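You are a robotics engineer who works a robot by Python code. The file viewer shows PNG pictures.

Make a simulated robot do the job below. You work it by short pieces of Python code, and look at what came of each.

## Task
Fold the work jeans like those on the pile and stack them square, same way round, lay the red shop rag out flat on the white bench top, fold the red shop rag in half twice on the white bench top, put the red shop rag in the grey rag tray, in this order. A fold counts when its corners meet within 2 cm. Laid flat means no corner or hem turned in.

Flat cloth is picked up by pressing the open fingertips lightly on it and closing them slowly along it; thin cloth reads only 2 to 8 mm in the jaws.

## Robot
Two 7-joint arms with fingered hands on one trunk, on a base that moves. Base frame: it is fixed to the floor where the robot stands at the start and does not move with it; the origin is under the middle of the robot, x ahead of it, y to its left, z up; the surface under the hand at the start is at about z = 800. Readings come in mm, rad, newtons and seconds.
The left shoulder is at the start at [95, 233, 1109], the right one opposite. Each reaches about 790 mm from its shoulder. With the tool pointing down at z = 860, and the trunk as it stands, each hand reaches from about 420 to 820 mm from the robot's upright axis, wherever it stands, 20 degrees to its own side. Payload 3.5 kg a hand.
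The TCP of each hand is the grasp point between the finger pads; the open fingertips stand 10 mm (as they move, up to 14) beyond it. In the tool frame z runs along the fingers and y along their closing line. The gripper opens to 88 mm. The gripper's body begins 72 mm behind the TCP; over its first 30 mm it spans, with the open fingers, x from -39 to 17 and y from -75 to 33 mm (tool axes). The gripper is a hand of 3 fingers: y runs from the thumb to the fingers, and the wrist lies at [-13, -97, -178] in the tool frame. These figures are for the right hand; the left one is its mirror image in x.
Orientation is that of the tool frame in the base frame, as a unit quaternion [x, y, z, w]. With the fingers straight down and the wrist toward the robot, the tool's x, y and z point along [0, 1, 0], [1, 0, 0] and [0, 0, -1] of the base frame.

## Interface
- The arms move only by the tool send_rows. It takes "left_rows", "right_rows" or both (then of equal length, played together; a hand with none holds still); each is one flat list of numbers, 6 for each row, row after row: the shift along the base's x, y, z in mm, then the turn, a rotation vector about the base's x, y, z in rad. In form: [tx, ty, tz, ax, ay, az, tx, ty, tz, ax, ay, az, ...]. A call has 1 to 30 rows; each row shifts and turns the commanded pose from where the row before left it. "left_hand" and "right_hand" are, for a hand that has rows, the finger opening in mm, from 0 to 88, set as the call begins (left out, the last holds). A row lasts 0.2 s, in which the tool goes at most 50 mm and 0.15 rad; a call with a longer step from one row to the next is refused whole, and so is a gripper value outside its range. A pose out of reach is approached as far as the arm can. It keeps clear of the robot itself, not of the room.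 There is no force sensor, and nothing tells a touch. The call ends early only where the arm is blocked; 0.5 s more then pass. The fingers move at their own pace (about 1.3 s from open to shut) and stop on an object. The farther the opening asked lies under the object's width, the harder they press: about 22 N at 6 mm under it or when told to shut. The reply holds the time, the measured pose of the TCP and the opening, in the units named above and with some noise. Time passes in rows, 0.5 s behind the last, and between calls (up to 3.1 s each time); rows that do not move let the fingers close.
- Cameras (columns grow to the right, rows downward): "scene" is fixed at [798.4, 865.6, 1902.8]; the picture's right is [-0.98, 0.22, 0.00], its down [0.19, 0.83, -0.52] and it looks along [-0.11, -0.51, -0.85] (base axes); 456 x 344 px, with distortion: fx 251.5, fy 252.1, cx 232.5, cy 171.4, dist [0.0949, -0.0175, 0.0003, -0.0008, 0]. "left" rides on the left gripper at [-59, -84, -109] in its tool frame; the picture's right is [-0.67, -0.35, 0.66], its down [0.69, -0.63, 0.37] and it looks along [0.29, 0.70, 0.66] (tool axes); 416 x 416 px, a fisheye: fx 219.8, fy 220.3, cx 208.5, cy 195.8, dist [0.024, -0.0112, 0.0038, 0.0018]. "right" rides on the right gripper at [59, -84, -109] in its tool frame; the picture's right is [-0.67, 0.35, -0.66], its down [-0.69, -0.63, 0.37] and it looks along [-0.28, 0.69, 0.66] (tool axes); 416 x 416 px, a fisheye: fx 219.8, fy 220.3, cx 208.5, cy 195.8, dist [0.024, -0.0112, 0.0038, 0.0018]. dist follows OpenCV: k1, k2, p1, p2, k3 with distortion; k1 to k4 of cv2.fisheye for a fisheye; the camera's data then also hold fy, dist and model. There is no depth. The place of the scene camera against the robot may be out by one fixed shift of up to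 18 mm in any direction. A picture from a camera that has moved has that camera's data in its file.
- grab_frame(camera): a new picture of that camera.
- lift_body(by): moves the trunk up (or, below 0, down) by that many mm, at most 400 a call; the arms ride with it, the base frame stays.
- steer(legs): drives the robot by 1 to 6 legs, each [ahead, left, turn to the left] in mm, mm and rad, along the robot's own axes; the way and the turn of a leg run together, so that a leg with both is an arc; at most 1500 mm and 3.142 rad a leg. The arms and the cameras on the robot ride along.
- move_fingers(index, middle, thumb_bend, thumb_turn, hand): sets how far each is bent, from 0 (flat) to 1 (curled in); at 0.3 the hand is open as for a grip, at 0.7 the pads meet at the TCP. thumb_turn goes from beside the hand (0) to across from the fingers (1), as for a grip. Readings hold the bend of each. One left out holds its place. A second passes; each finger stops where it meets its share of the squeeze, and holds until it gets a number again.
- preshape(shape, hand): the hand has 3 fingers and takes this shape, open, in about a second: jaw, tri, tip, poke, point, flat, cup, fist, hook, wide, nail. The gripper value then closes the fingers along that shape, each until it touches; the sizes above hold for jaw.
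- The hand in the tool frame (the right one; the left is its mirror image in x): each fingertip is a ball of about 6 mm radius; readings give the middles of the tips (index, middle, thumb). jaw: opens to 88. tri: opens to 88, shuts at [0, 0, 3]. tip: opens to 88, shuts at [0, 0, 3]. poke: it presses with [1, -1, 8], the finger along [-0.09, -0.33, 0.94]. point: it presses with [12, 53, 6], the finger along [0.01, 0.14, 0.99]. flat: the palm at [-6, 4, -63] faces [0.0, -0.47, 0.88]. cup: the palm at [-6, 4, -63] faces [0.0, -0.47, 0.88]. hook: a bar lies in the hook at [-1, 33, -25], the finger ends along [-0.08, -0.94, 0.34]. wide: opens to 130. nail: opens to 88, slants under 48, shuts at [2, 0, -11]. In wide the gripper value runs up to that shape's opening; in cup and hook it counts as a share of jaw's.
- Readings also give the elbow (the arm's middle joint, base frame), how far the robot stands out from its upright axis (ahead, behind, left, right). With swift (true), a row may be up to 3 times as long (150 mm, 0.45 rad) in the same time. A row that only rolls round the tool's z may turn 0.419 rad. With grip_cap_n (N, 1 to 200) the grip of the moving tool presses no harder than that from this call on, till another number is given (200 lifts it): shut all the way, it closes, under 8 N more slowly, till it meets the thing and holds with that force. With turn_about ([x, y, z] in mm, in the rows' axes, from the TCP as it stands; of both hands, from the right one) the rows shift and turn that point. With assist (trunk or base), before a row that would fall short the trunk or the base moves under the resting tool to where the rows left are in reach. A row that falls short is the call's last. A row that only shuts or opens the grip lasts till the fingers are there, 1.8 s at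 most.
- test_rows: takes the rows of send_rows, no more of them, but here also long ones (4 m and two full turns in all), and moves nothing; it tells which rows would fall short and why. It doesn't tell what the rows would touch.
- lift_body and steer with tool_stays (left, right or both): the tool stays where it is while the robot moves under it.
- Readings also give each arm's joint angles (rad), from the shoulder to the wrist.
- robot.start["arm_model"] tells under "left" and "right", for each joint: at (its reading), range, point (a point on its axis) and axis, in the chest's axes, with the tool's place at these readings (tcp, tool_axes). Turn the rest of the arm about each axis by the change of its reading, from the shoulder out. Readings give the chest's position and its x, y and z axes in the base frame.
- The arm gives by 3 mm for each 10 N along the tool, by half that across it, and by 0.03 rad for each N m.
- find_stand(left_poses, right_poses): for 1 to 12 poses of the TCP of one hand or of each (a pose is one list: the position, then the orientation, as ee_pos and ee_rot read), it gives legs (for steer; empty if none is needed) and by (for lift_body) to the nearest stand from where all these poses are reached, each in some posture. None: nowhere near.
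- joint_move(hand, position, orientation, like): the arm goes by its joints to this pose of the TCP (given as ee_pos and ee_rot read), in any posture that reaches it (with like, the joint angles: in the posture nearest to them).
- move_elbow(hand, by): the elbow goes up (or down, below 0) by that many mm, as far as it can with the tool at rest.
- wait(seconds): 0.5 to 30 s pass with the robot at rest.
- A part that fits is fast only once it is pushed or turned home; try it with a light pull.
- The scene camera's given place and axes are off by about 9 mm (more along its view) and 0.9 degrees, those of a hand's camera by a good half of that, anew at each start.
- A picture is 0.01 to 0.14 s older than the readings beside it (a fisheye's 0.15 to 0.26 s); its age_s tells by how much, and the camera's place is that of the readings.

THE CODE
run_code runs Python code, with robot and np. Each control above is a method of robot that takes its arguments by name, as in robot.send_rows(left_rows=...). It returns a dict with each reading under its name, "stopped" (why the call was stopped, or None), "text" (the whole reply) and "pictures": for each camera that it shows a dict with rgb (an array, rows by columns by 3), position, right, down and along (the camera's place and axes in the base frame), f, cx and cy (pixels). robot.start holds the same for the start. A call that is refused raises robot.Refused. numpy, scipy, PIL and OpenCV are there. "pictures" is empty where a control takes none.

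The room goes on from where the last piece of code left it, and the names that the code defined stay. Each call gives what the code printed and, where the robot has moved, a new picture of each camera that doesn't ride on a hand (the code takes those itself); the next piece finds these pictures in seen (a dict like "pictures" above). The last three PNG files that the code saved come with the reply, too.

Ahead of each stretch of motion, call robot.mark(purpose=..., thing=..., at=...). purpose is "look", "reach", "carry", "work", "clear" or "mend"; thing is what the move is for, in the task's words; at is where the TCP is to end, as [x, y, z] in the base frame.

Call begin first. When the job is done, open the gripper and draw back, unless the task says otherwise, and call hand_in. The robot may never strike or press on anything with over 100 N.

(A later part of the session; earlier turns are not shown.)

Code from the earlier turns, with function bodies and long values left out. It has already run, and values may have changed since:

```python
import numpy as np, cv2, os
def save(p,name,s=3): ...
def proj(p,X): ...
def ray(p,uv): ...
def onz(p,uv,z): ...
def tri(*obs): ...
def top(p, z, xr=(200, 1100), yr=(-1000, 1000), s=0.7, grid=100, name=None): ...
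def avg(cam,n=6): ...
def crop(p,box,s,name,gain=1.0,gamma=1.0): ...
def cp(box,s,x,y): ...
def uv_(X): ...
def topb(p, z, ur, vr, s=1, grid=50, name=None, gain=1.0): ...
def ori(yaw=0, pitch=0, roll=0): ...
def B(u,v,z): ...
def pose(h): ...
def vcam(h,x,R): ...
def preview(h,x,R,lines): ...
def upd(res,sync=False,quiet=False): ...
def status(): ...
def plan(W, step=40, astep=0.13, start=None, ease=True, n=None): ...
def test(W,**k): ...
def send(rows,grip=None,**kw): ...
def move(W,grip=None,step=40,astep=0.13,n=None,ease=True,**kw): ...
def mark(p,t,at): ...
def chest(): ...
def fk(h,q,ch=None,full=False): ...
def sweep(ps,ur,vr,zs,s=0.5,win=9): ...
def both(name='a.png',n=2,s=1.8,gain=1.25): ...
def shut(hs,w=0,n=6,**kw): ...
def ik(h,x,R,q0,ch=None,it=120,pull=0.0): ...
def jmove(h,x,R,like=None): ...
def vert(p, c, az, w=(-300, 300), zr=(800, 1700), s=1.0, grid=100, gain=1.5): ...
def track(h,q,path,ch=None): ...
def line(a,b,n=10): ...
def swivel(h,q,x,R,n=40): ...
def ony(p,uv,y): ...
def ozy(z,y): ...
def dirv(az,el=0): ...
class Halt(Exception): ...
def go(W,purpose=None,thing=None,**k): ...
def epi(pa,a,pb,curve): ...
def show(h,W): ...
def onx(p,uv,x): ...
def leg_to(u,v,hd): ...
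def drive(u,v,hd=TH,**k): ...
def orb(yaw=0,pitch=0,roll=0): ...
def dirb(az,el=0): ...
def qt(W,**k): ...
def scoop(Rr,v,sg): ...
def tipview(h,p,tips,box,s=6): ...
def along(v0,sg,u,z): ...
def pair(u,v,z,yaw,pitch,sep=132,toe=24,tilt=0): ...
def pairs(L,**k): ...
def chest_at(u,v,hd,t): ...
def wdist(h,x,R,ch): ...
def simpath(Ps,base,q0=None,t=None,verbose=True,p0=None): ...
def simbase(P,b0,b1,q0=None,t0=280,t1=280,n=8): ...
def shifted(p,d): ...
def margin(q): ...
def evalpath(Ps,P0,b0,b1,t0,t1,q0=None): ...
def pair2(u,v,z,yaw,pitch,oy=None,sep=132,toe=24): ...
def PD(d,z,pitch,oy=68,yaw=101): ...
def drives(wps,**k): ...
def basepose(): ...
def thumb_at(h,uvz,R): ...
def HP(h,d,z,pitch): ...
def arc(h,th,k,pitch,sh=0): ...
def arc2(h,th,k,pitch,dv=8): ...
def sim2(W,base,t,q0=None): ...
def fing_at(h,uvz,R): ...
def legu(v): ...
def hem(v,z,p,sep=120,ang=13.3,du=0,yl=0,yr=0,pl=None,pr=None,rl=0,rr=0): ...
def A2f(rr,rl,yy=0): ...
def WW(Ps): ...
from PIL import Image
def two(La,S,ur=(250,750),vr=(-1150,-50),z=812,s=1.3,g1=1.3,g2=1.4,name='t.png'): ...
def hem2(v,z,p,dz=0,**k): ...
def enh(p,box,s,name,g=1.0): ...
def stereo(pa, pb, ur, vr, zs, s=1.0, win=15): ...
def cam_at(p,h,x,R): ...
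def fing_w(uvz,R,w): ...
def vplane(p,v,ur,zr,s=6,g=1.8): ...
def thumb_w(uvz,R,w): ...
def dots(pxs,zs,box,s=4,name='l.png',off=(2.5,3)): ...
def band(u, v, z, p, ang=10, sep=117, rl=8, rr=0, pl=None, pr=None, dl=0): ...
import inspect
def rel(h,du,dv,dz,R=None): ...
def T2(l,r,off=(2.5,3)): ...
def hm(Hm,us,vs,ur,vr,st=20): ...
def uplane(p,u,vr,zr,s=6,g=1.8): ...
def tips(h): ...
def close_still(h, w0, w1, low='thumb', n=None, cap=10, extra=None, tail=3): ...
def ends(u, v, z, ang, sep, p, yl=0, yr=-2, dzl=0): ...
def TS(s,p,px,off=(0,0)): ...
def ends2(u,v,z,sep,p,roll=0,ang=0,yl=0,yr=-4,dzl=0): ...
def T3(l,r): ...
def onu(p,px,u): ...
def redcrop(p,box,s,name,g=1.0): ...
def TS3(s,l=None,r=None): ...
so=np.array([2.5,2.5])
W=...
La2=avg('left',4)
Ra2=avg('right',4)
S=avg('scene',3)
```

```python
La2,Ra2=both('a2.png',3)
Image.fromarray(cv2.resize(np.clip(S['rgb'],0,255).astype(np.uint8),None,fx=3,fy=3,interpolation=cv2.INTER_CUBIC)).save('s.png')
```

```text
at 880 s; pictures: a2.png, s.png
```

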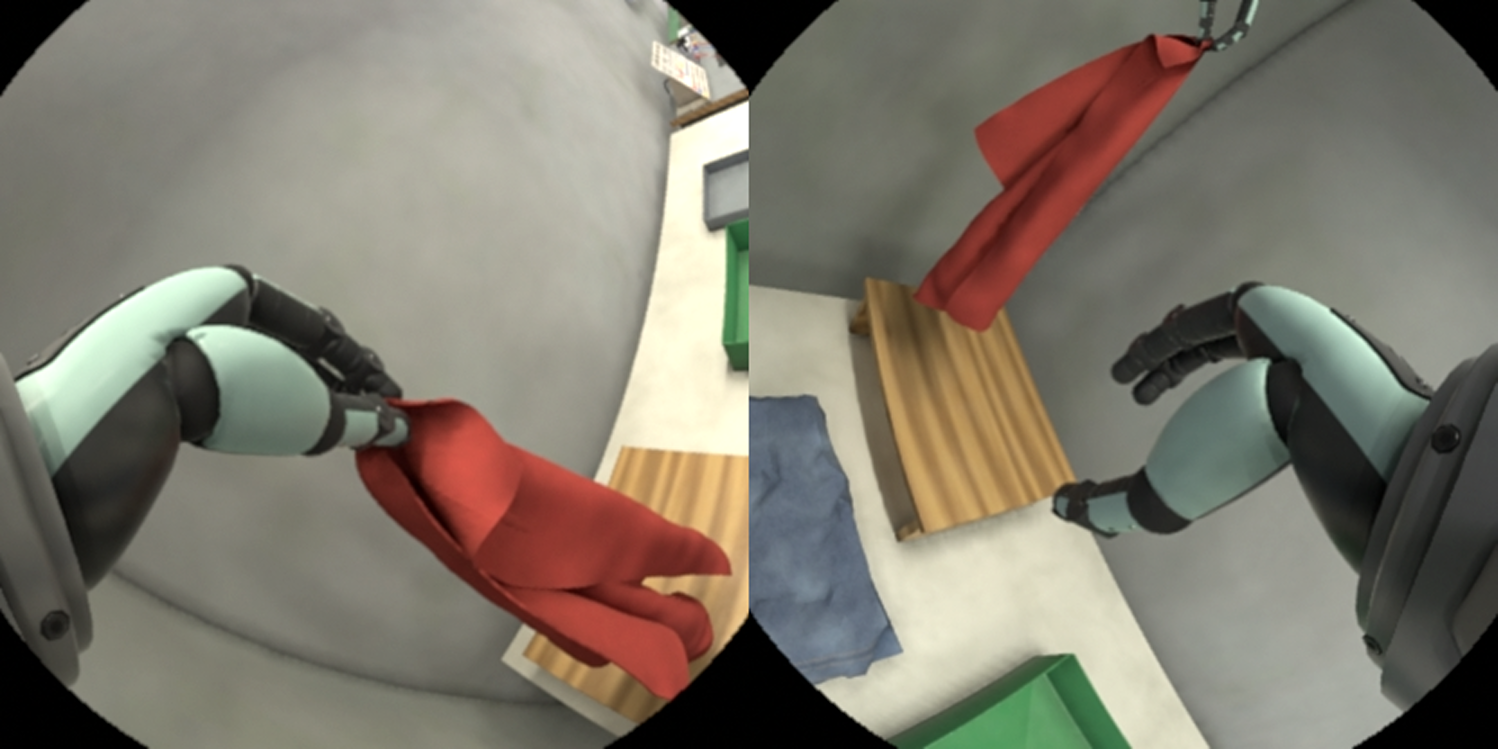

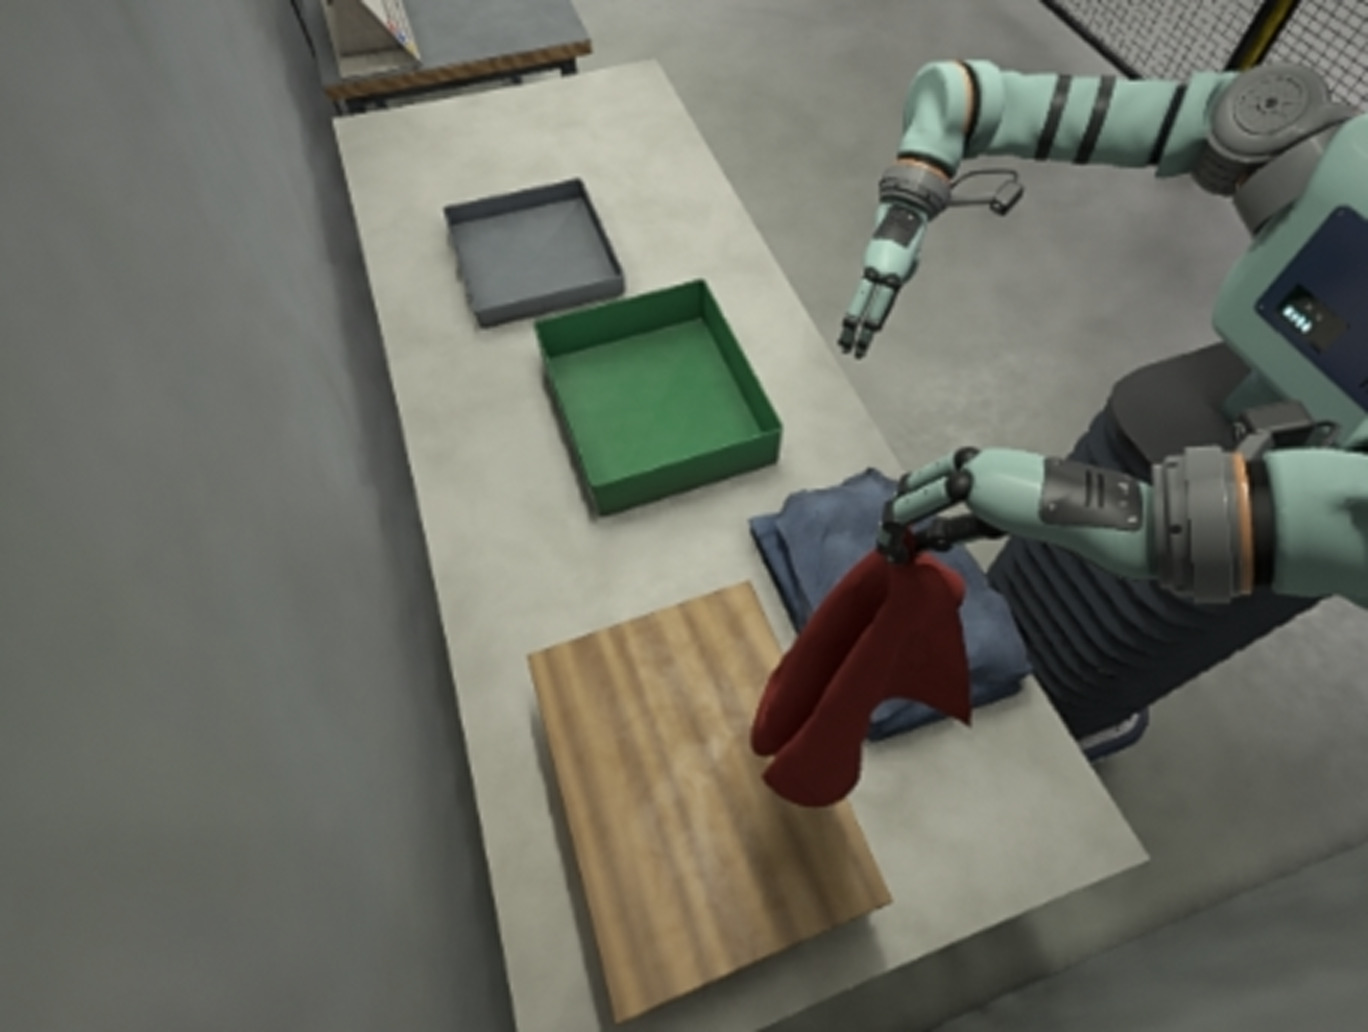

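```python
crop(Ra2,(80,0,290,200),5,'r.png',gain=1.5)
crop(La2,(180,195,416,405),4.5,'l.png',gain=1.4)
crop(S,(240,165,340,280),9,'s.png',gain=2.0)
```

```text
at 880 s; pictures: r.png, l.png, s.png
```

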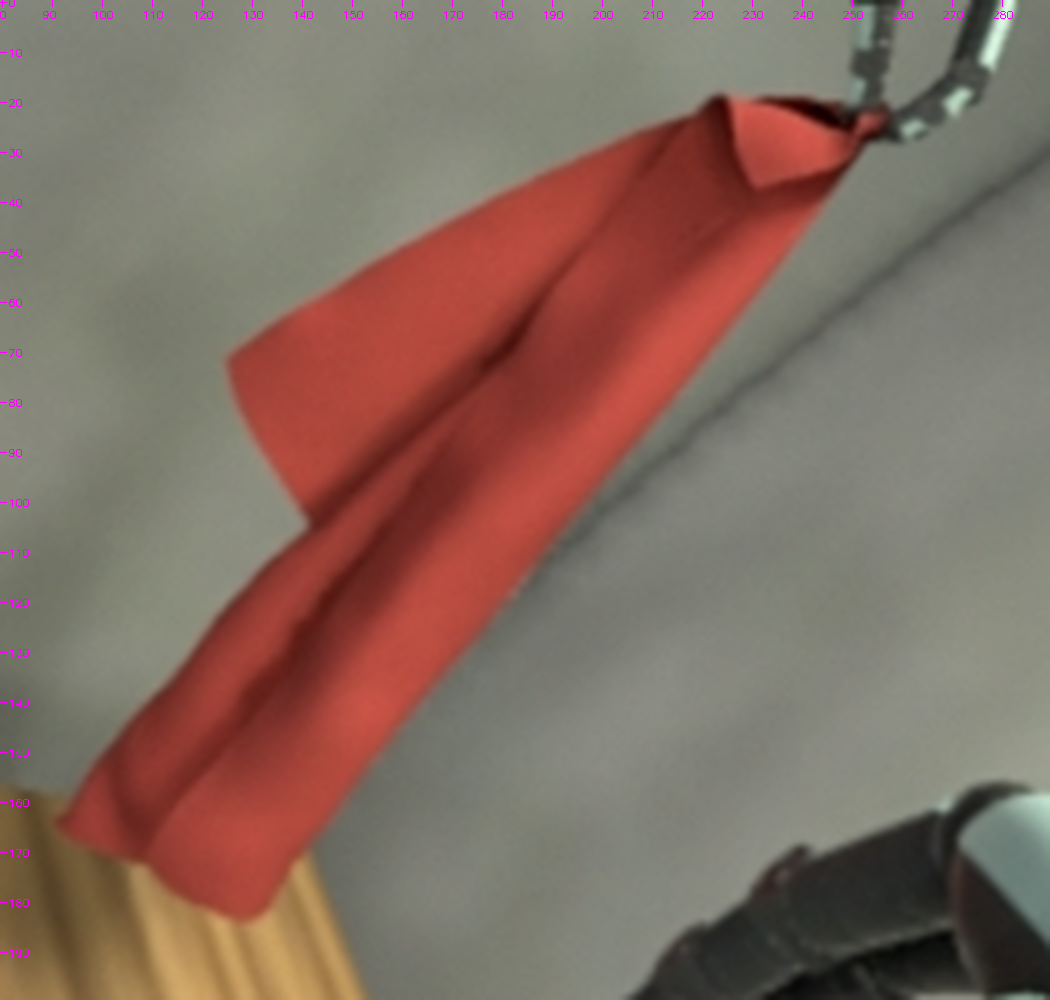

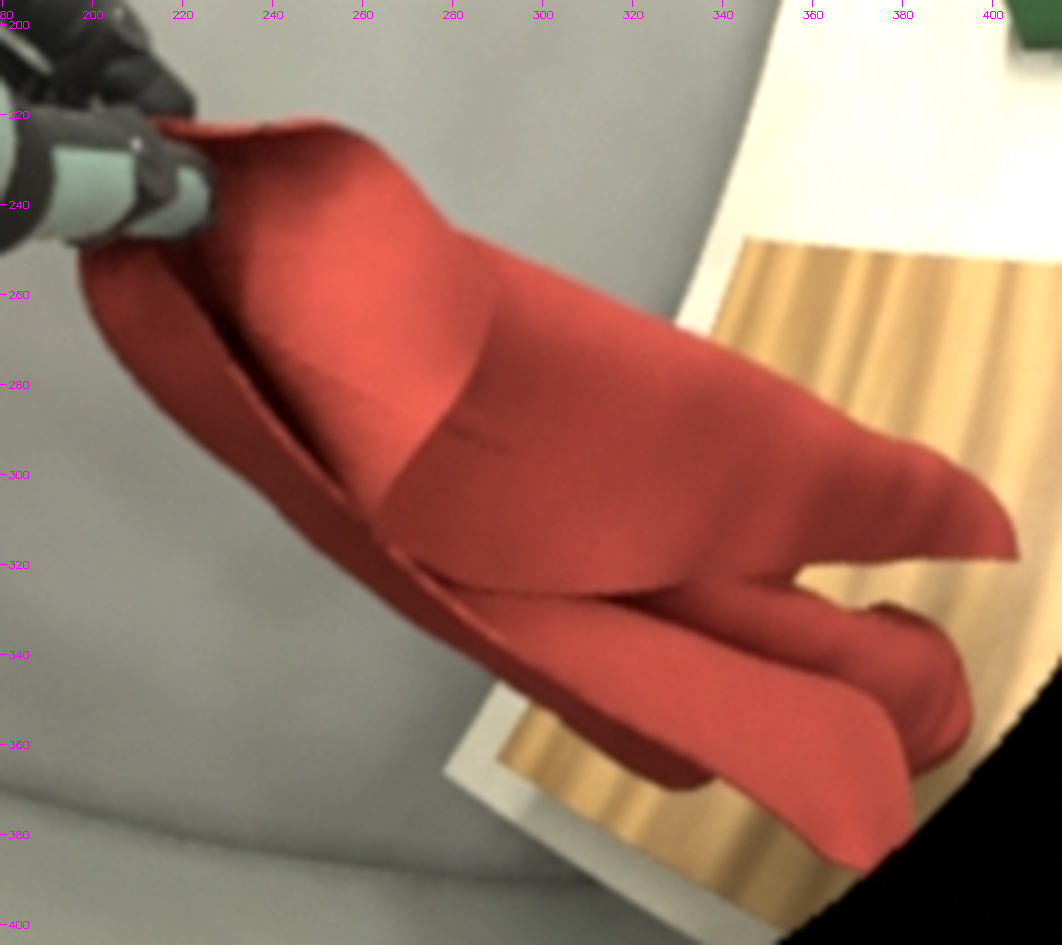

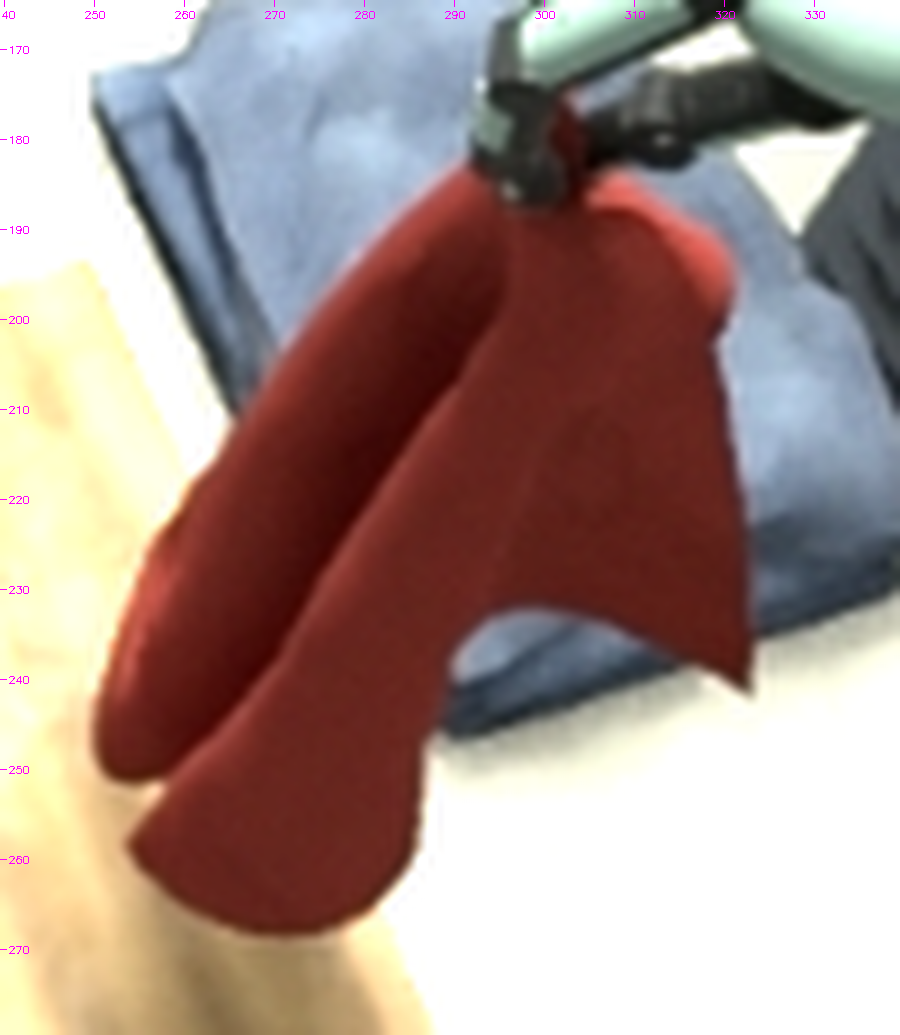

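```python
print(so)
def show(X):
    return 'L',np.round(proj(La2,X),1),'R',np.round(proj(Ra2,X),1),'S',np.round(proj(S,X)+0,1)
for nm,a in [('C1 S+R',((323,242),None,(124.5,71.5))),('C1 all',((323,242),(372,388.5),(124.5,71.5))),('low S+R',((253.5,258.5),None,(90.5,164.5))),('low S+L',((253.5,258.5),(405.5,319),None))]:
    print(nm,TS3(*a))
print('C1 LR',T3((372,388.5),(124.5,71.5)))
print('C0',T3((262,312),(231,37)))
print('Clow',T3((405.5,319),(90.5,164.5)))
print('Clow',T3((405.5,319),(130,184)))
print('Clow',T3((396,354),(90.5,164.5)))
print(show(B(719,584,1509)))
```

```text
[2.5 2.5]
C1 S+R (array([ 639.,  650., 1270.]), [3.1, 3.1])
C1 all (array([ 640.,  647., 1271.]), [5.6, 4.6, 1.2])
low S+R (array([ 741.,  605., 1009.]), [43.0, 43.0])
low S+L (array([740., 499., 753.]), [31.0, 31.0])
C1 LR (array([ 641.,  644., 1271.]), [1.5, 1.5])
C0 (array([ 717.,  604., 1451.]), [15.6, 15.6])
Clow (array([ 657.,  535., 1107.]), [16.6, 16.6])
Clow (array([ 697.,  509., 1111.]), [30.1, 30.1])
Clow (array([ 675.,  590., 1053.]), [1.6, 1.6])
('L', array([211.6, 236.2]), 'R', array([252. ,  21.2]), 'S', array([298.9, 180.1]))
at 880 s; pictures: none, as the robot has not moved
```

```python
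for l in [(290,262),(288,255),(280,246),(255,221),(262,312),(284,280)]:
    print(l,[ (r,T3(l,r)) for r in [(231,37),(224,19),(248,30)]])
def epi(pa,px,pb,ds):
    o,d=pa['position'],ray(pa,px)
    if isinstance(d,tuple): o,d=d
    return [(dd,np.round(uv_(np.array(o)+d*dd)).tolist(),np.round(proj(pb,np.array(o)+d*dd),1).tolist()) for dd in ds]
for e in epi(Ra2,(231,37),La2,range(380,480,10)): print(e)
```

```text
(290, 262) [((231, 37), (array([ 700.,  568., 1453.]), [3.4, 3.4])), ((224, 19), (array([ 675.,  578., 1471.]), [4.0, 4.0])), ((248, 30), (array([ 695.,  563., 1474.]), [17.0, 17.0]))]
(288, 255) [((231, 37), (array([ 701.,  565., 1455.]), [0.7, 0.7])), ((224, 19), (array([ 675.,  576., 1472.]), [6.2, 6.2])), ((248, 30), (array([ 696.,  561., 1475.]), [14.5, 14.5]))]
(280, 246) [((231, 37), (array([ 704.,  564., 1458.]), [3.9, 3.9])), ((224, 19), (array([ 677.,  576., 1475.]), [9.9, 9.9])), ((248, 30), (array([ 700.,  560., 1478.]), [10.4, 10.4]))]
(255, 221) [((231, 37), (array([ 712.,  563., 1470.]), [17.3, 17.3])), ((224, 19), (array([ 682.,  574., 1486.]), [20.7, 20.7])), ((248, 30), (array([ 710.,  559., 1488.]), [1.8, 1.8]))]
(262, 312) [((231, 37), (array([ 717.,  604., 1451.]), [15.6, 15.6])), ((224, 19), (array([ 688.,  609., 1469.]), [5.3, 5.3])), ((248, 30), (array([ 706.,  594., 1476.]), [28.7, 28.7]))]
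(284, 280) [((231, 37), (array([ 704.,  579., 1452.]), [8.3, 8.3])), ((224, 19), (array([ 678.,  588., 1469.]), [0.2, 0.2])), ((248, 30), (array([ 698.,  573., 1474.]), [21.6, 21.6]))]
(380, [679.0, 538.0, 1452.0], [326.3, 227.5])
(390, [685.0, 546.0, 1453.0], [315.1, 235.2])
(400, [692.0, 554.0, 1454.0], [304.0, 242.6])
(410, [698.0, 561.0, 1455.0], [292.8, 249.8])
(420, [704.0, 569.0, 1456.0], [281.8, 256.6])
(430, [711.0, 576.0, 1457.0], [271.0, 263.2])
(440, [717.0, 584.0, 1458.0], [260.5, 269.3])
(450, [724.0, 591.0, 1459.0], [250.2, 275.1])
(460, [730.0, 599.0, 1460.0], [240.3, 280.6])
(470, [736.0, 606.0, 1462.0], [230.7, 285.7])
at 880 s; pictures: none, as the robot has not moved
```

```python
def epi3(pa,px,ds):
    o=np.array(pa['position']); d=ray(pa,px)
    if isinstance(d,tuple): o,d=d
    for dd in ds:
        X=np.array(o)+d*dd
        print(dd,np.round(uv_(X)).tolist(),'L',np.round(proj(La2,X),1),'R',np.round(proj(Ra2,X),1),'S',np.round(proj(S,X)+so,1))
epi3(La2,(405.5,319),range(380,560,15))
print()
epi3(S,(253.5-2.5,258.5-2.5),range(640,900,20))
am=robot.start['arm_model']
for h in am: print(h,[ (j['range']) for j in am[h]['joints']] if 'joints' in am[h] else am[h])
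Ra3=avg('right',10)
redcrop(Ra3,(85,90,195,195),9,'r.png')
```

```text
380 [654.0, 544.0, 1204.0] L [405.5 319. ] R [120.6 129.9] S [291.4 215.8]
395 [657.0, 542.0, 1190.0] L [405.5 319. ] R [117.9 136.6] S [289.3 217.2]
410 [660.0, 539.0, 1175.0] L [405.5 319. ] R [115.3 143. ] S [287.2 218.6]
425 [662.0, 537.0, 1161.0] L [405.5 319. ] R [112.8 149.3] S [285.2 219.9]
440 [665.0, 534.0, 1146.0] L [405.5 319. ] R [110.5 155.3] S [283.2 221.2]
455 [668.0, 532.0, 1132.0] L [405.5 319. ] R [108.4 161.2] S [281.3 222.5]
470 [671.0, 529.0, 1117.0] L [405.5 319. ] R [106.3 166.8] S [279.5 223.7]
485 [674.0, 527.0, 1103.0] L [405.5 319. ] R [104.4 172.2] S [277.7 224.8]
500 [677.0, 524.0, 1088.0] L [405.5 319. ] R [102.6 177.5] S [276. 226.]
515 [680.0, 522.0, 1074.0] L [405.5 319. ] R [100.9 182.5] S [274.3 227.1]
530 [682.0, 520.0, 1059.0] L [405.5 319. ] R [ 99.3 187.4] S [272.7 228.2]
545 [685.0, 517.0, 1045.0] L [405.5 319. ] R [ 97.8 192.1] S [271.2 229.2]

640 [816.0, 632.0, 1281.0] L [277.4 328.7] R [185.2 103.4] S [253.5 258.5]
660 [813.0, 628.0, 1261.0] L [286.4 330.2] R [179.5 109.3] S [253.5 258.5]
680 [810.0, 624.0, 1242.0] L [294.8 331.5] R [173.9 115.2] S [253.5 258.5]
700 [807.0, 620.0, 1222.0] L [302.7 332.6] R [168.4 121.1] S [253.5 258.5]
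720 [804.0, 617.0, 1203.0] L [310.1 333.5] R [163. 127.] S [253.5 258.5]
740 [802.0, 613.0, 1183.0] L [317.  334.3] R [157.6 132.9] S [253.5 258.5]
760 [799.0, 609.0, 1164.0] L [323.5 335. ] R [152.4 138.8] S [253.5 258.5]
780 [796.0, 606.0, 1144.0] L [329.6 335.6] R [147.4 144.6] S [253.5 258.5]
800 [793.0, 602.0, 1125.0] L [335.3 336. ] R [142.4 150.3] S [253.5 258.5]
820 [790.0, 598.0, 1106.0] L [340.6 336.5] R [137.6 156. ] S [253.5 258.5]
840 [787.0, 594.0, 1086.0] L [345.6 336.8] R [132.9 161.6] S [253.5 258.5]
860 [785.0, 591.0, 1067.0] L [350.3 337.1] R [128.4 167.1] S [253.5 258.5]
880 [782.0, 587.0, 1047.0] L [354.8 337.3] R [124.  172.5] S [253.5 258.5]
left {'at': [1.90206, 1.62211, -0.75712, 2.12127, 2.50751, -2.16526, 1.77221], 'range': [[-1.15192, 2.96706], [-0.40143, 2.56563], [-2.56563, 2.56563], [0.03491, 2.51327], [-2.86234, 2.86234], [-2.86234, 2.86234], [-3.00197, 3.00197]], 'point': [[36.2, 172.3, 0.8], [55.0, 231.9, 26.1], [75.9, 313.4, 59.0], [135.9, 491.1, 159.3], [166.9, 430.2, 226.6], [208.1, 267.4, 324.5], [249.7, 267.4, 288.5]], 'axis': [[0.0011, -0.9552, -0.2961], [-0.3282, -0.2801, 0.9021], [-0.2315, -0.9021, -0.3643], [0.891, -0.0463, -0.4516], [-0.2117, 0.8376, -0.5035], [-0.9335, 0.172, -0.3146], [-0.7564, -0.0007, 0.6541]], 'slides': [False, False, False, False, False, False, False], 'tcp': [340.2, 254.8, 171.0], 'tool_axes': [[-0.0011, 1.0, -0.0003], [0.9776, 0.0011, 0.2104], [0.2104, 0.0, -0.9776]]}
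right {'at': [2.4089, 1.07774, -1.41843, 1.64201, -2.06211, 1.87937, -2.64505], 'range': [[-1.15192, 2.96706], [-0.40143, 2.56563], [-2.56563, 2.56563], [0.03491, 2.51327], [-2.86234, 2.86234], [-2.86234, 2.86234], [-3.00197, 3.00197]], 'point': [[36.3, -173.7, 0.5], [49.5, -230.9, 33.7], [92.3, -277.3, 98.3], [202.4, -361.0, 259.9], [245.6, -292.7, 311.6], [306.9, -119.9, 376.0], [348.5, -119.8, 340.0]], 'axis': [[-0.0008, -0.9555, 0.2949], [0.7454, -0.1972, -0.6367], [0.4743, -0.5143, 0.7145], [-0.8079, 0.0682, 0.5854], [0.3151, 0.8893, 0.3313], [0.1075, 0.7622, -0.6384], [0.7558, 0.0012, -0.6548]], 'slides': [False, False, False, False, False, False, False], 'tcp': [438.9, -106.9, 222.5], 'tool_axes': [[-0.0006, 1.0, 0.0012], [0.9778, 0.0004, 0.2096], [0.2096, 0.0013, -0.9778]]}
at 880 s; pictures: r.png
```

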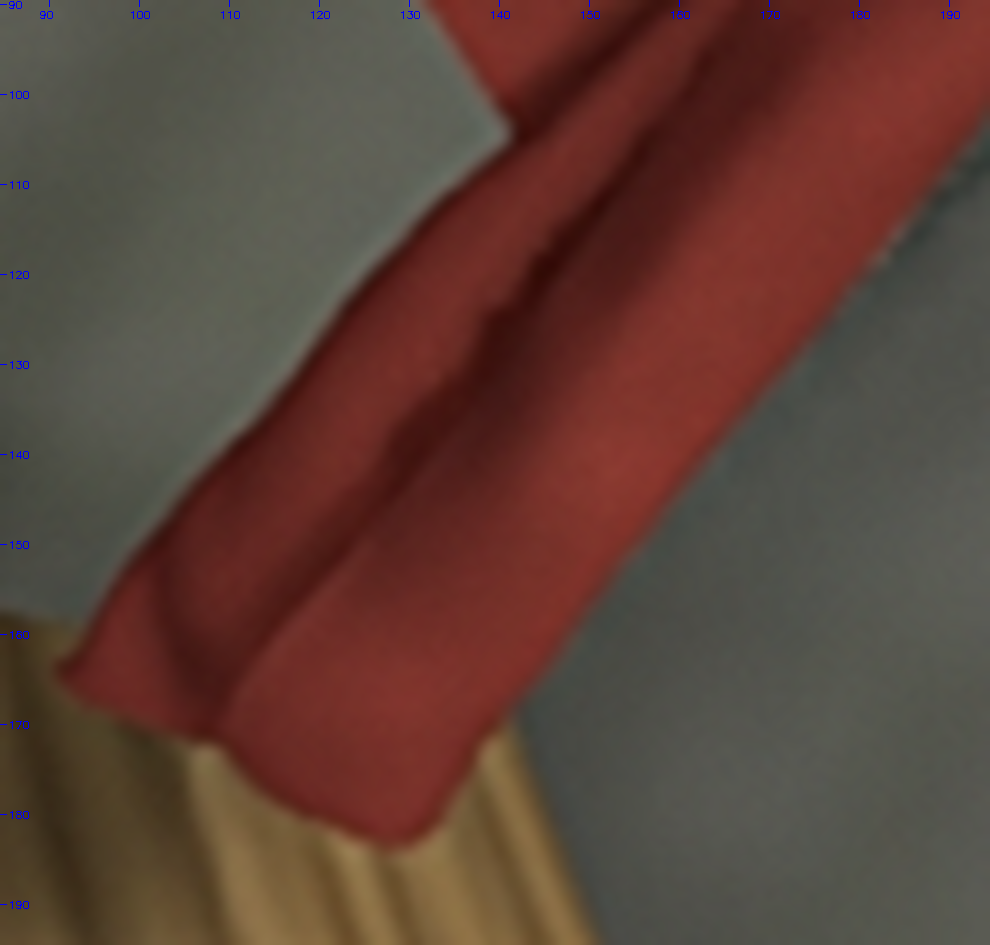

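```python
from scipy.spatial.transform import Rotation as Rot
RB=Rot.from_euler('z',7.7,degrees=True)
def axes(z,x):
    z=np.array(z,float); z/=np.linalg.norm(z); x=np.array(x,float); x-=z*(x@z); x/=np.linalg.norm(x)
    return RB*Rot.from_matrix(np.column_stack([x,np.cross(z,x),z]))
def side(az,down,h='right'):
    a=np.radians(az); d=np.radians(down)
    z=[np.cos(a)*np.cos(d),np.sin(a)*np.cos(d),-np.sin(d)]
    return axes(z,[0,0,1] if h=='right' else [0,0,-1])
print(type(orb(0,0,0)), np.round((RB.inv()*orb(0,0,0)).as_matrix(),2))
print(np.round((RB.inv()*pose('left')[1]).as_matrix(),2))
# flap plane
for l in [(381,372),(382,365),(378,353),(370,348)]:
    for r in [(127,80),(132,90),(141,103)]:
        x,e=T3(l,r)
        if e[0]<4: print(l,r,x,e)
print(TS3((300,232),None,(141,103)),TS3((310,235),None,(132,90)))
def cfg(Lp,yaw,back=90):
    d=np.radians(yaw+35); Rz=np.array([[np.cos(d),-np.sin(d),0],[np.sin(d),np.cos(d),0],[0,0,1]])
    c=np.array(Lp)+Rz@np.array([-79,61,-238])
    az=-38+yaw+35
    R=side(az,15); z=(RB.inv()*R).apply([0,0,1])
    return c,R,z
for Lp,yaw in [((680,400,1509),10),((680,340,1509),10),((700,400,1509),0),((680,400,1509),20)]:
    c,R,z=cfg(Lp,yaw)
    W={'left':[(B(*Lp),orb(yaw,25,0))]*2,'right':[(B(*(c-90*z)),R),(B(*(c+20*z)),R)]}
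    print(Lp,yaw,c.round(),qt(W))
```

```text
<class 'scipy.spatial.transform._rotation.Rotation'> [[ 0.  1.  0.]
 [ 1.  0.  0.]
 [ 0.  0. -1.]]
[[ 0.58  0.74  0.35]
 [ 0.82 -0.52 -0.24]
 [ 0.01  0.43 -0.9 ]]
(381, 372) (127, 80) [ 644.  622. 1266.] [0.4, 0.4]
(382, 365) (127, 80) [ 643.  615. 1268.] [2.6, 2.6]
(378, 353) (132, 90) [ 659.  604. 1259.] [1.6, 1.6]
(array([ 678.,  599., 1249.]), [10.4, 10.4]) (array([ 658.,  619., 1256.]), [7.1, 7.1])
(680, 400, 1509) 10 [ 581.  387. 1271.] every row is in reach
(680, 340, 1509) 10 [ 581.  327. 1271.] left hand would fall short: row 15, 16, 17 (row 15: the arm is stretched; short by 6.0 mm and 0.035 rad; no clear posture reaches the last pose from here; it does with th
(700, 400, 1509) 0 [ 600.  405. 1271.] right hand would fall short: row 19, 20 (row 19: the arm would meet the robot's body; short by 4.0 mm and 0.087 rad; another posture of the arm reaches the last pose; wit
(680, 400, 1509) 20 [ 585.  370. 1271.] every row is in reach
at 880 s; pictures: scene
```

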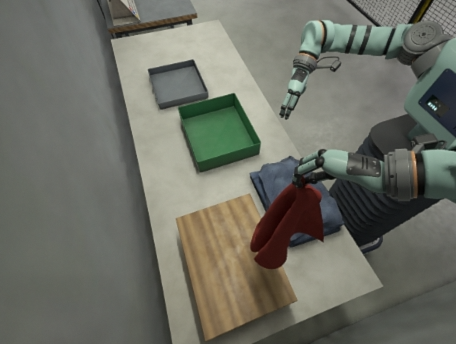

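```python
def match(lpts,rpoly,thr=1.5):
    rp=np.array(rpoly,float); out=[]
    ts=np.linspace(0,len(rp)-1,200); rr=np.c_[np.interp(ts,range(len(rp)),rp[:,0]),np.interp(ts,range(len(rp)),rp[:,1])]
    for l in lpts:
        best=min((T3(l,tuple(r)) for r in rr),key=lambda a:a[1][0]); print(l,best)
match([(360,385),(350,377),(338,367),(320,356),(300,342)],[(124.5,71.5),(150,55),(180,38.5),(215,22)])
match([(381,375),(382,365),(378,353),(370,348),(355,343)],[(124.5,71.5),(127,80),(132,90),(141,103)])
for Lp,yaw,az in [((680,420,1509),25,0),((660,420,1509),30,0),((660,420,1509),35,5),((640,420,1509),40,5)]:
    d=np.radians(yaw+35); Rz=np.array([[np.cos(d),-np.sin(d),0],[np.sin(d),np.cos(d),0],[0,0,1]])
    c=np.array(Lp)+Rz@np.array([-79,61,-238]); R=side(az,15); z=(RB.inv()*R).apply([0,0,1])
    W={'left':[(B(*Lp),orb(yaw,25,0))]*2,'right':[(B(*(c-90*z)),R),(B(*(c+20*z)),R)]}
    print(Lp,yaw,c.round(),qt(W))
```

```text
(360, 385) (array([ 650.,  641., 1303.]), [0.0, 0.0])
(350, 377) (array([ 656.,  635., 1333.]), [0.1, 0.1])
(338, 367) (array([ 663.,  629., 1360.]), [0.1, 0.1])
(320, 356) (array([ 671.,  624., 1390.]), [0.1, 0.1])
(300, 342) (array([ 679.,  620., 1418.]), [0.0, 0.0])
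(381, 375) (array([ 641.,  625., 1268.]), [0.0, 0.0])
(382, 365) (array([ 647.,  614., 1265.]), [0.0, 0.0])
(378, 353) (array([ 660.,  603., 1258.]), [0.1, 0.1])
(370, 348) (array([ 676.,  600., 1251.]), [0.0, 0.0])
(355, 343) (array([ 699.,  603., 1243.]), [4.0, 4.0])
(680, 420, 1509) 25 [ 588.  382. 1271.] right hand would fall short: row 20 (row 20: the arm would meet the robot's body; short by 9.0 mm and 0.052 rad; another posture of the arm reaches the last pose; with as
(660, 420, 1509) 30 [ 571.  374. 1271.] right hand would fall short: row 20 (row 20: the arm would meet the robot's body; short by 8.0 mm and 0.052 rad; another posture of the arm reaches the last pose; with as
(660, 420, 1509) 35 [ 576.  367. 1271.] left hand would fall short: row 18 (row 18: the arm is stretched; short by 1.0 mm and 0.07 rad; no clear posture reaches the last pose from here; it does with the base 10
(640, 420, 1509) 40 [ 561.  359. 1271.] left hand would fall short: row 18 (row 18: the arm is stretched; short by 1.0 mm and 0.07 rad; no clear posture reaches the last pose from here; it does with the base 10
at 880 s; pictures: scene
```

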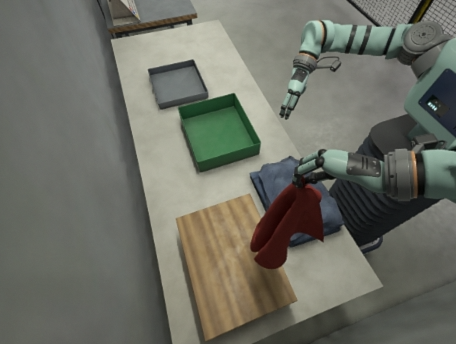

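```python
match([(405.5,319),(404,310),(400,303),(393,297),(385,294)],[(106,169),(108,171),(114,177),(122,182),(128,184),(133,181),(138,172)])
match([(395,319),(380,319),(362,320),(345,323),(320,327),(300,327),(280,323)],[(108,171),(113,163),(125,151),(140,133),(160,107),(180,75),(205,42),(220,22)])
print('C2 fold')
match([(396,354),(393,360),(387,365),(394,343),(388,334),(378,329)],[(103,150),(96,157),(90.5,164.5),(96,168),(108,172)])
for Lp,yaw,az in [((680,420,1509),0,30),((680,420,1509),10,40),((660,420,1509),10,40),((640,440,1509),15,45),((620,440,1509),20,50)]:
    d=np.radians(yaw+35); Rz=np.array([[np.cos(d),-np.sin(d),0],[np.sin(d),np.cos(d),0],[0,0,1]])
    c=np.array(Lp)+Rz@np.array([-43,-57,-403]); R=side(az,-10); z=(RB.inv()*R).apply([0,0,1])
    W={'left':[(B(*Lp),orb(yaw,25,0))]*2,'right':[(B(*(c-90*z)),R),(B(*(c+20*z)),R)]}
    print(Lp,yaw,c.round(),qt(W))
```

```text
(405.5, 319) (array([ 672.,  528., 1112.]), [0.4, 0.4])
(404, 310) (array([ 680.,  514., 1115.]), [0.0, 0.0])
(400, 303) (array([ 693.,  503., 1115.]), [0.0, 0.0])
(393, 297) (array([ 711.,  494., 1115.]), [0.1, 0.1])
(385, 294) (array([ 723.,  497., 1137.]), [0.0, 0.0])
(395, 319) (array([ 687.,  537., 1135.]), [0.0, 0.0])
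(380, 319) (array([ 702.,  550., 1179.]), [0.0, 0.0])
(362, 320) (array([ 713.,  566., 1231.]), [0.1, 0.1])
(345, 323) (array([ 720.,  582., 1270.]), [0.1, 0.1])
(320, 327) (array([ 718.,  602., 1333.]), [0.1, 0.1])
(300, 327) (array([ 717.,  611., 1373.]), [0.0, 0.0])
(280, 323) (array([ 711.,  615., 1412.]), [0.1, 0.1])
C2 fold
(396, 354) (array([ 675.,  590., 1053.]), [1.6, 1.6])
(393, 360) (array([ 680.,  601., 1043.]), [4.4, 4.4])
(387, 365) (array([ 690.,  615., 1028.]), [4.3, 4.3])
(394, 343) (array([ 686.,  572., 1062.]), [0.1, 0.1])
(388, 334) (array([ 704.,  559., 1071.]), [0.1, 0.1])
(378, 329) (array([ 722.,  560., 1067.]), [9.4, 9.4])
(680, 420, 1509) 0 [ 677.  349. 1106.] every row is in reach
(680, 420, 1509) 10 [ 690.  349. 1106.] every row is in reach
(660, 420, 1509) 10 [ 670.  349. 1106.] every row is in reach
(640, 440, 1509) 15 [ 656.  370. 1106.] every row is in reach
(620, 440, 1509) 20 [ 642.  372. 1106.] every row is in reach
at 880 s; pictures: scene
```

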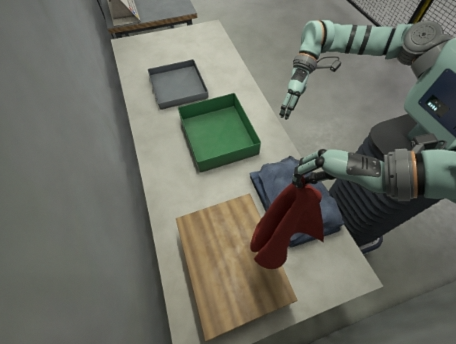

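```python
for Lp,yaw,az,dn in [((720,400,1440),25,5,15),((720,400,1440),30,10,15),((700,400,1440),30,10,15),((700,400,1440),35,10,15),((720,420,1440),35,10,15),((700,420,1440),40,12,15),((700,440,1440),45,15,15)]:
    d=np.radians(yaw+35); Rz=np.array([[np.cos(d),-np.sin(d),0],[np.sin(d),np.cos(d),0],[0,0,1]])
    c=np.array(Lp)+Rz@np.array([-78,60,-238]); R=side(az,dn); z=(RB.inv()*R).apply([0,0,1])
    W={'left':[(B(*Lp),orb(yaw,25,0))]*2,'right':[(B(*(c-90*z)),R),(B(*(c+35*z+[0,0,15])),R)]}
    print(Lp,yaw,c.round(),qt(W))
```

```text
(720, 400, 1440) 25 [ 629.  362. 1202.] left hand would fall short: row 16, 17 (row 16: the arm is stretched; short by 4.0 mm and 0.035 rad; no clear posture reaches the last pose from here; it does with the ba
(720, 400, 1440) 30 [ 633.  355. 1202.] left hand would fall short: row 15, 16, 17, 18 (row 15: the arm is stretched; short by 5.0 mm and 0.052 rad; no clear posture reaches the last pose from here; it does wit
(700, 400, 1440) 30 [ 613.  355. 1202.] left hand would fall short: row 17, 18 (row 17: the arm is stretched; short by 3.0 mm and 0.052 rad; no clear posture reaches the last pose from here; it does with the ba
(700, 400, 1440) 35 [ 617.  347. 1202.] left hand would fall short: row 16, 17, 18 (row 16: the arm is stretched; short by 4.0 mm and 0.052 rad; no clear posture reaches the last pose from here; it does with th
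(720, 420, 1440) 35 [ 637.  367. 1202.] left hand would fall short: row 15, 16, 17, 18 (row 15: the arm is stretched; short by 5.0 mm and 0.07 rad; no clear posture reaches the last pose from here; it does with
(700, 420, 1440) 40 [ 622.  360. 1202.] left hand would fall short: row 16, 17, 18 (row 16: the arm is stretched; short by 4.0 mm and 0.07 rad; no clear posture reaches the last pose from here; it does with the
(700, 440, 1440) 45 [ 627.  374. 1202.] left hand would fall short: row 15, 16, 17 (row 15: the arm is stretched; short by 4.0 mm and 0.07 rad; no clear posture reaches the last pose from here; it does with the
at 880 s; pictures: scene
```

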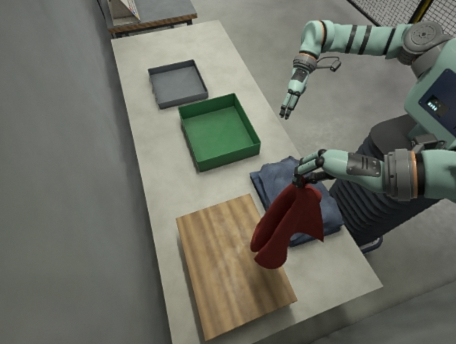

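```python
def ok(W):
    import io,contextlib
    r=qt(W); return r
for Lp,yaw,pit,az,dn in [((680,400,1440),30,25,10,15),((660,400,1440),30,25,10,15),((660,400,1440),35,25,12,15),((660,440,1440),35,25,15,15),((680,440,1440),30,25,15,10),((640,400,1440),35,25,15,15),((680,400,1440),30,35,12,15),((690,420,1440),30,40,12,15)]:
    d=np.radians(yaw+35); Rz=np.array([[np.cos(d),-np.sin(d),0],[np.sin(d),np.cos(d),0],[0,0,1]])
    c=np.array(Lp)+Rz@np.array([-78,60,-238]); R=side(az,dn); z=(RB.inv()*R).apply([0,0,1])
    W={'left':[(B(*Lp),orb(yaw,pit,0))]*2,'right':[(B(*(c-90*z)),R),(B(*(c+30*z+[0,0,15])),R)]}
    print(Lp,yaw,pit,az,c.round(),qt(W))
```

```text
(680, 400, 1440) 30 25 10 [ 593.  355. 1202.] every row is in reach
(660, 400, 1440) 30 25 10 [ 573.  355. 1202.] every row is in reach
(660, 400, 1440) 35 25 12 [ 577.  347. 1202.] every row is in reach
(660, 440, 1440) 35 25 15 [ 577.  387. 1202.] every row is in reach
(680, 440, 1440) 30 25 15 [ 593.  395. 1202.] every row is in reach
(640, 400, 1440) 35 25 15 [ 557.  347. 1202.] every row is in reach
(680, 400, 1440) 30 35 12 [ 593.  355. 1202.] every row is in reach
(690, 420, 1440) 30 40 12 [ 603.  375. 1202.] every row is in reach
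at 880 s; pictures: scene
```

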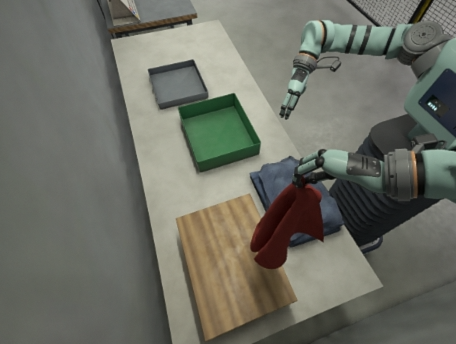

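```python
Lp=np.array([660,410,1450.]); yaw=35
d=np.radians(yaw+35); Rz=np.array([[np.cos(d),-np.sin(d),0],[np.sin(d),np.cos(d),0],[0,0,1]])
c=Lp+Rz@np.array([-78,60,-238]); Rr=side(8,15); z=(RB.inv()*Rr).apply([0,0,1])
W={'left':[(B(*Lp),orb(yaw,25,0))],'right':[(B(*(c-90*z+[0,0,10])),Rr)]}
print(c,qt(W))
mark('reach','red shop rag corner',B(*(c-90*z+[0,0,10])))
go(W,grip={'right':56},n=20)
robot.wait(seconds=1.0)
status()
S=avg('scene',3); La2,Ra2=both('a2.png',3)
crop(S,(230,110,370,270),6,'s.png',gain=1.8)
```

```text
[ 576.94087157  357.22518418 1212.        ] every row is in reach
left [ 597.1  496.1 1453.3] bench [ 658.2  411.6 1453.3] w 0.0 err [-2.   1.4  3.3] 0.02 elbow [237.1, 544.2, 1482.9] q [ 2.04 -0.02 -0.99  0.32  1.12 -1.93  1.82]
right [ 440.9  408.4 1248.1] bench [ 491.6  345.6 1248.1] w 54.9 err [0.7 0.6 2.8] 0.008 elbow [152.4, 262.2, 1091.9] q [ 0.43 -0.08 -0.69  2.08 -0.37 -2.13  2.89]
t 884.6 base [-24.0, 429.5, 0.137] trunk [-430.0, 25.0] chest [-48.5, 422.0, 1356.3]
at 888 s; pictures: scene, a2.png, s.png
```

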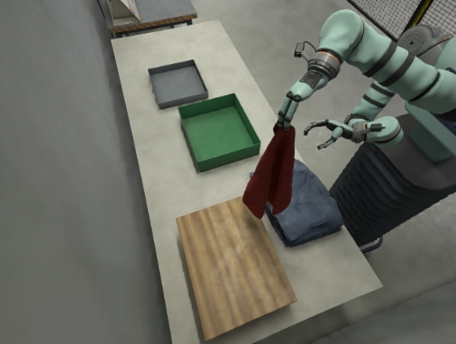

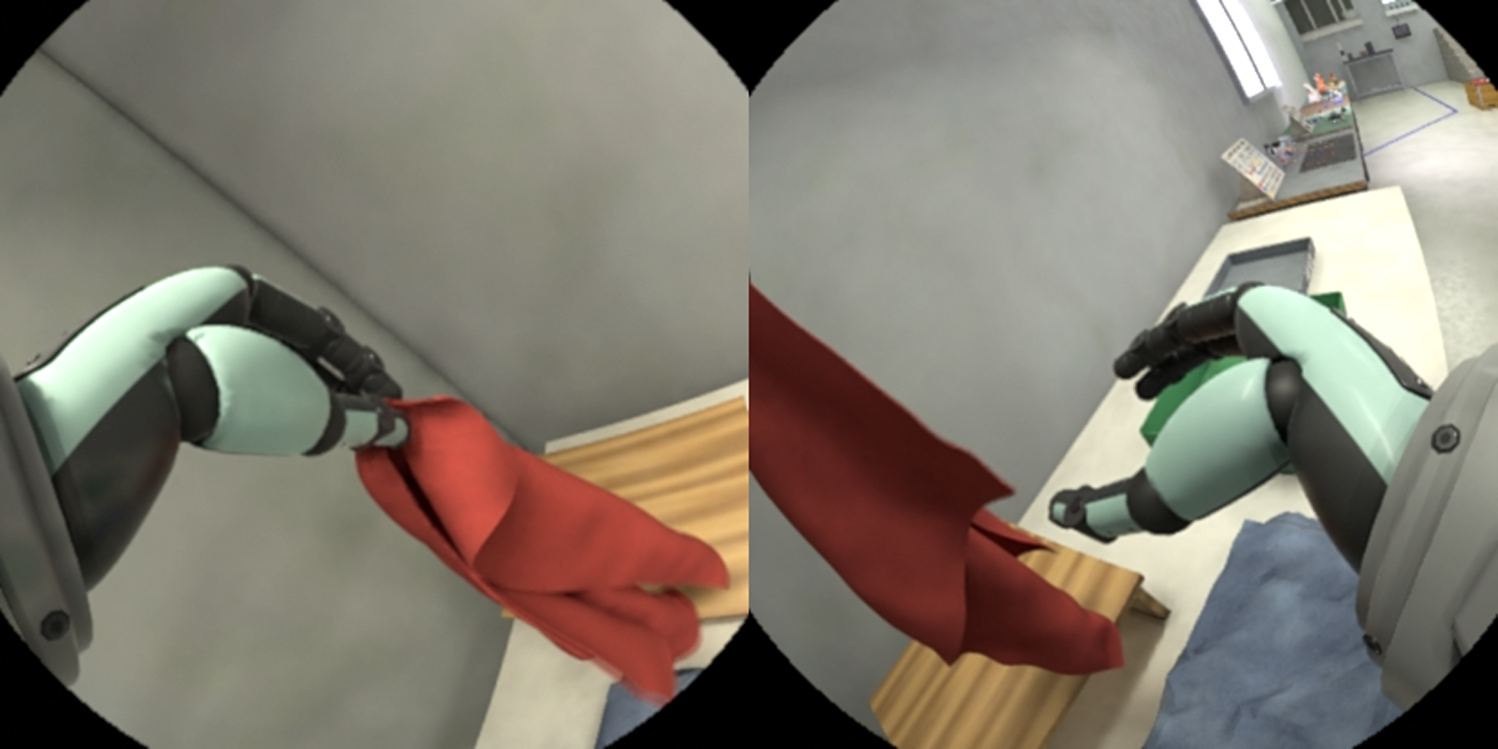

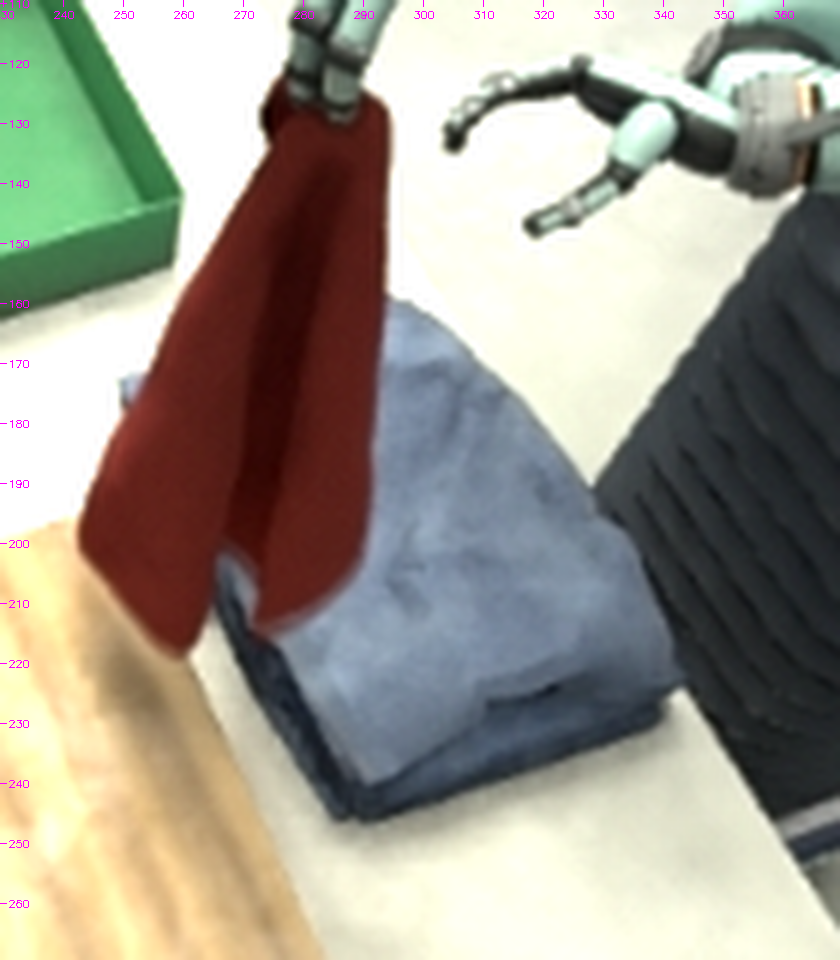

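```python
S=avg('scene',3); La2,Ra2=both('a2.png',3)
crop(Ra2,(60,190,260,390),5,'r.png',gain=1.8)
crop(La2,(300,290,416,406),8,'l.png',gain=1.4)
```

```text
at 890 s; pictures: a2.png, r.png, l.png
```

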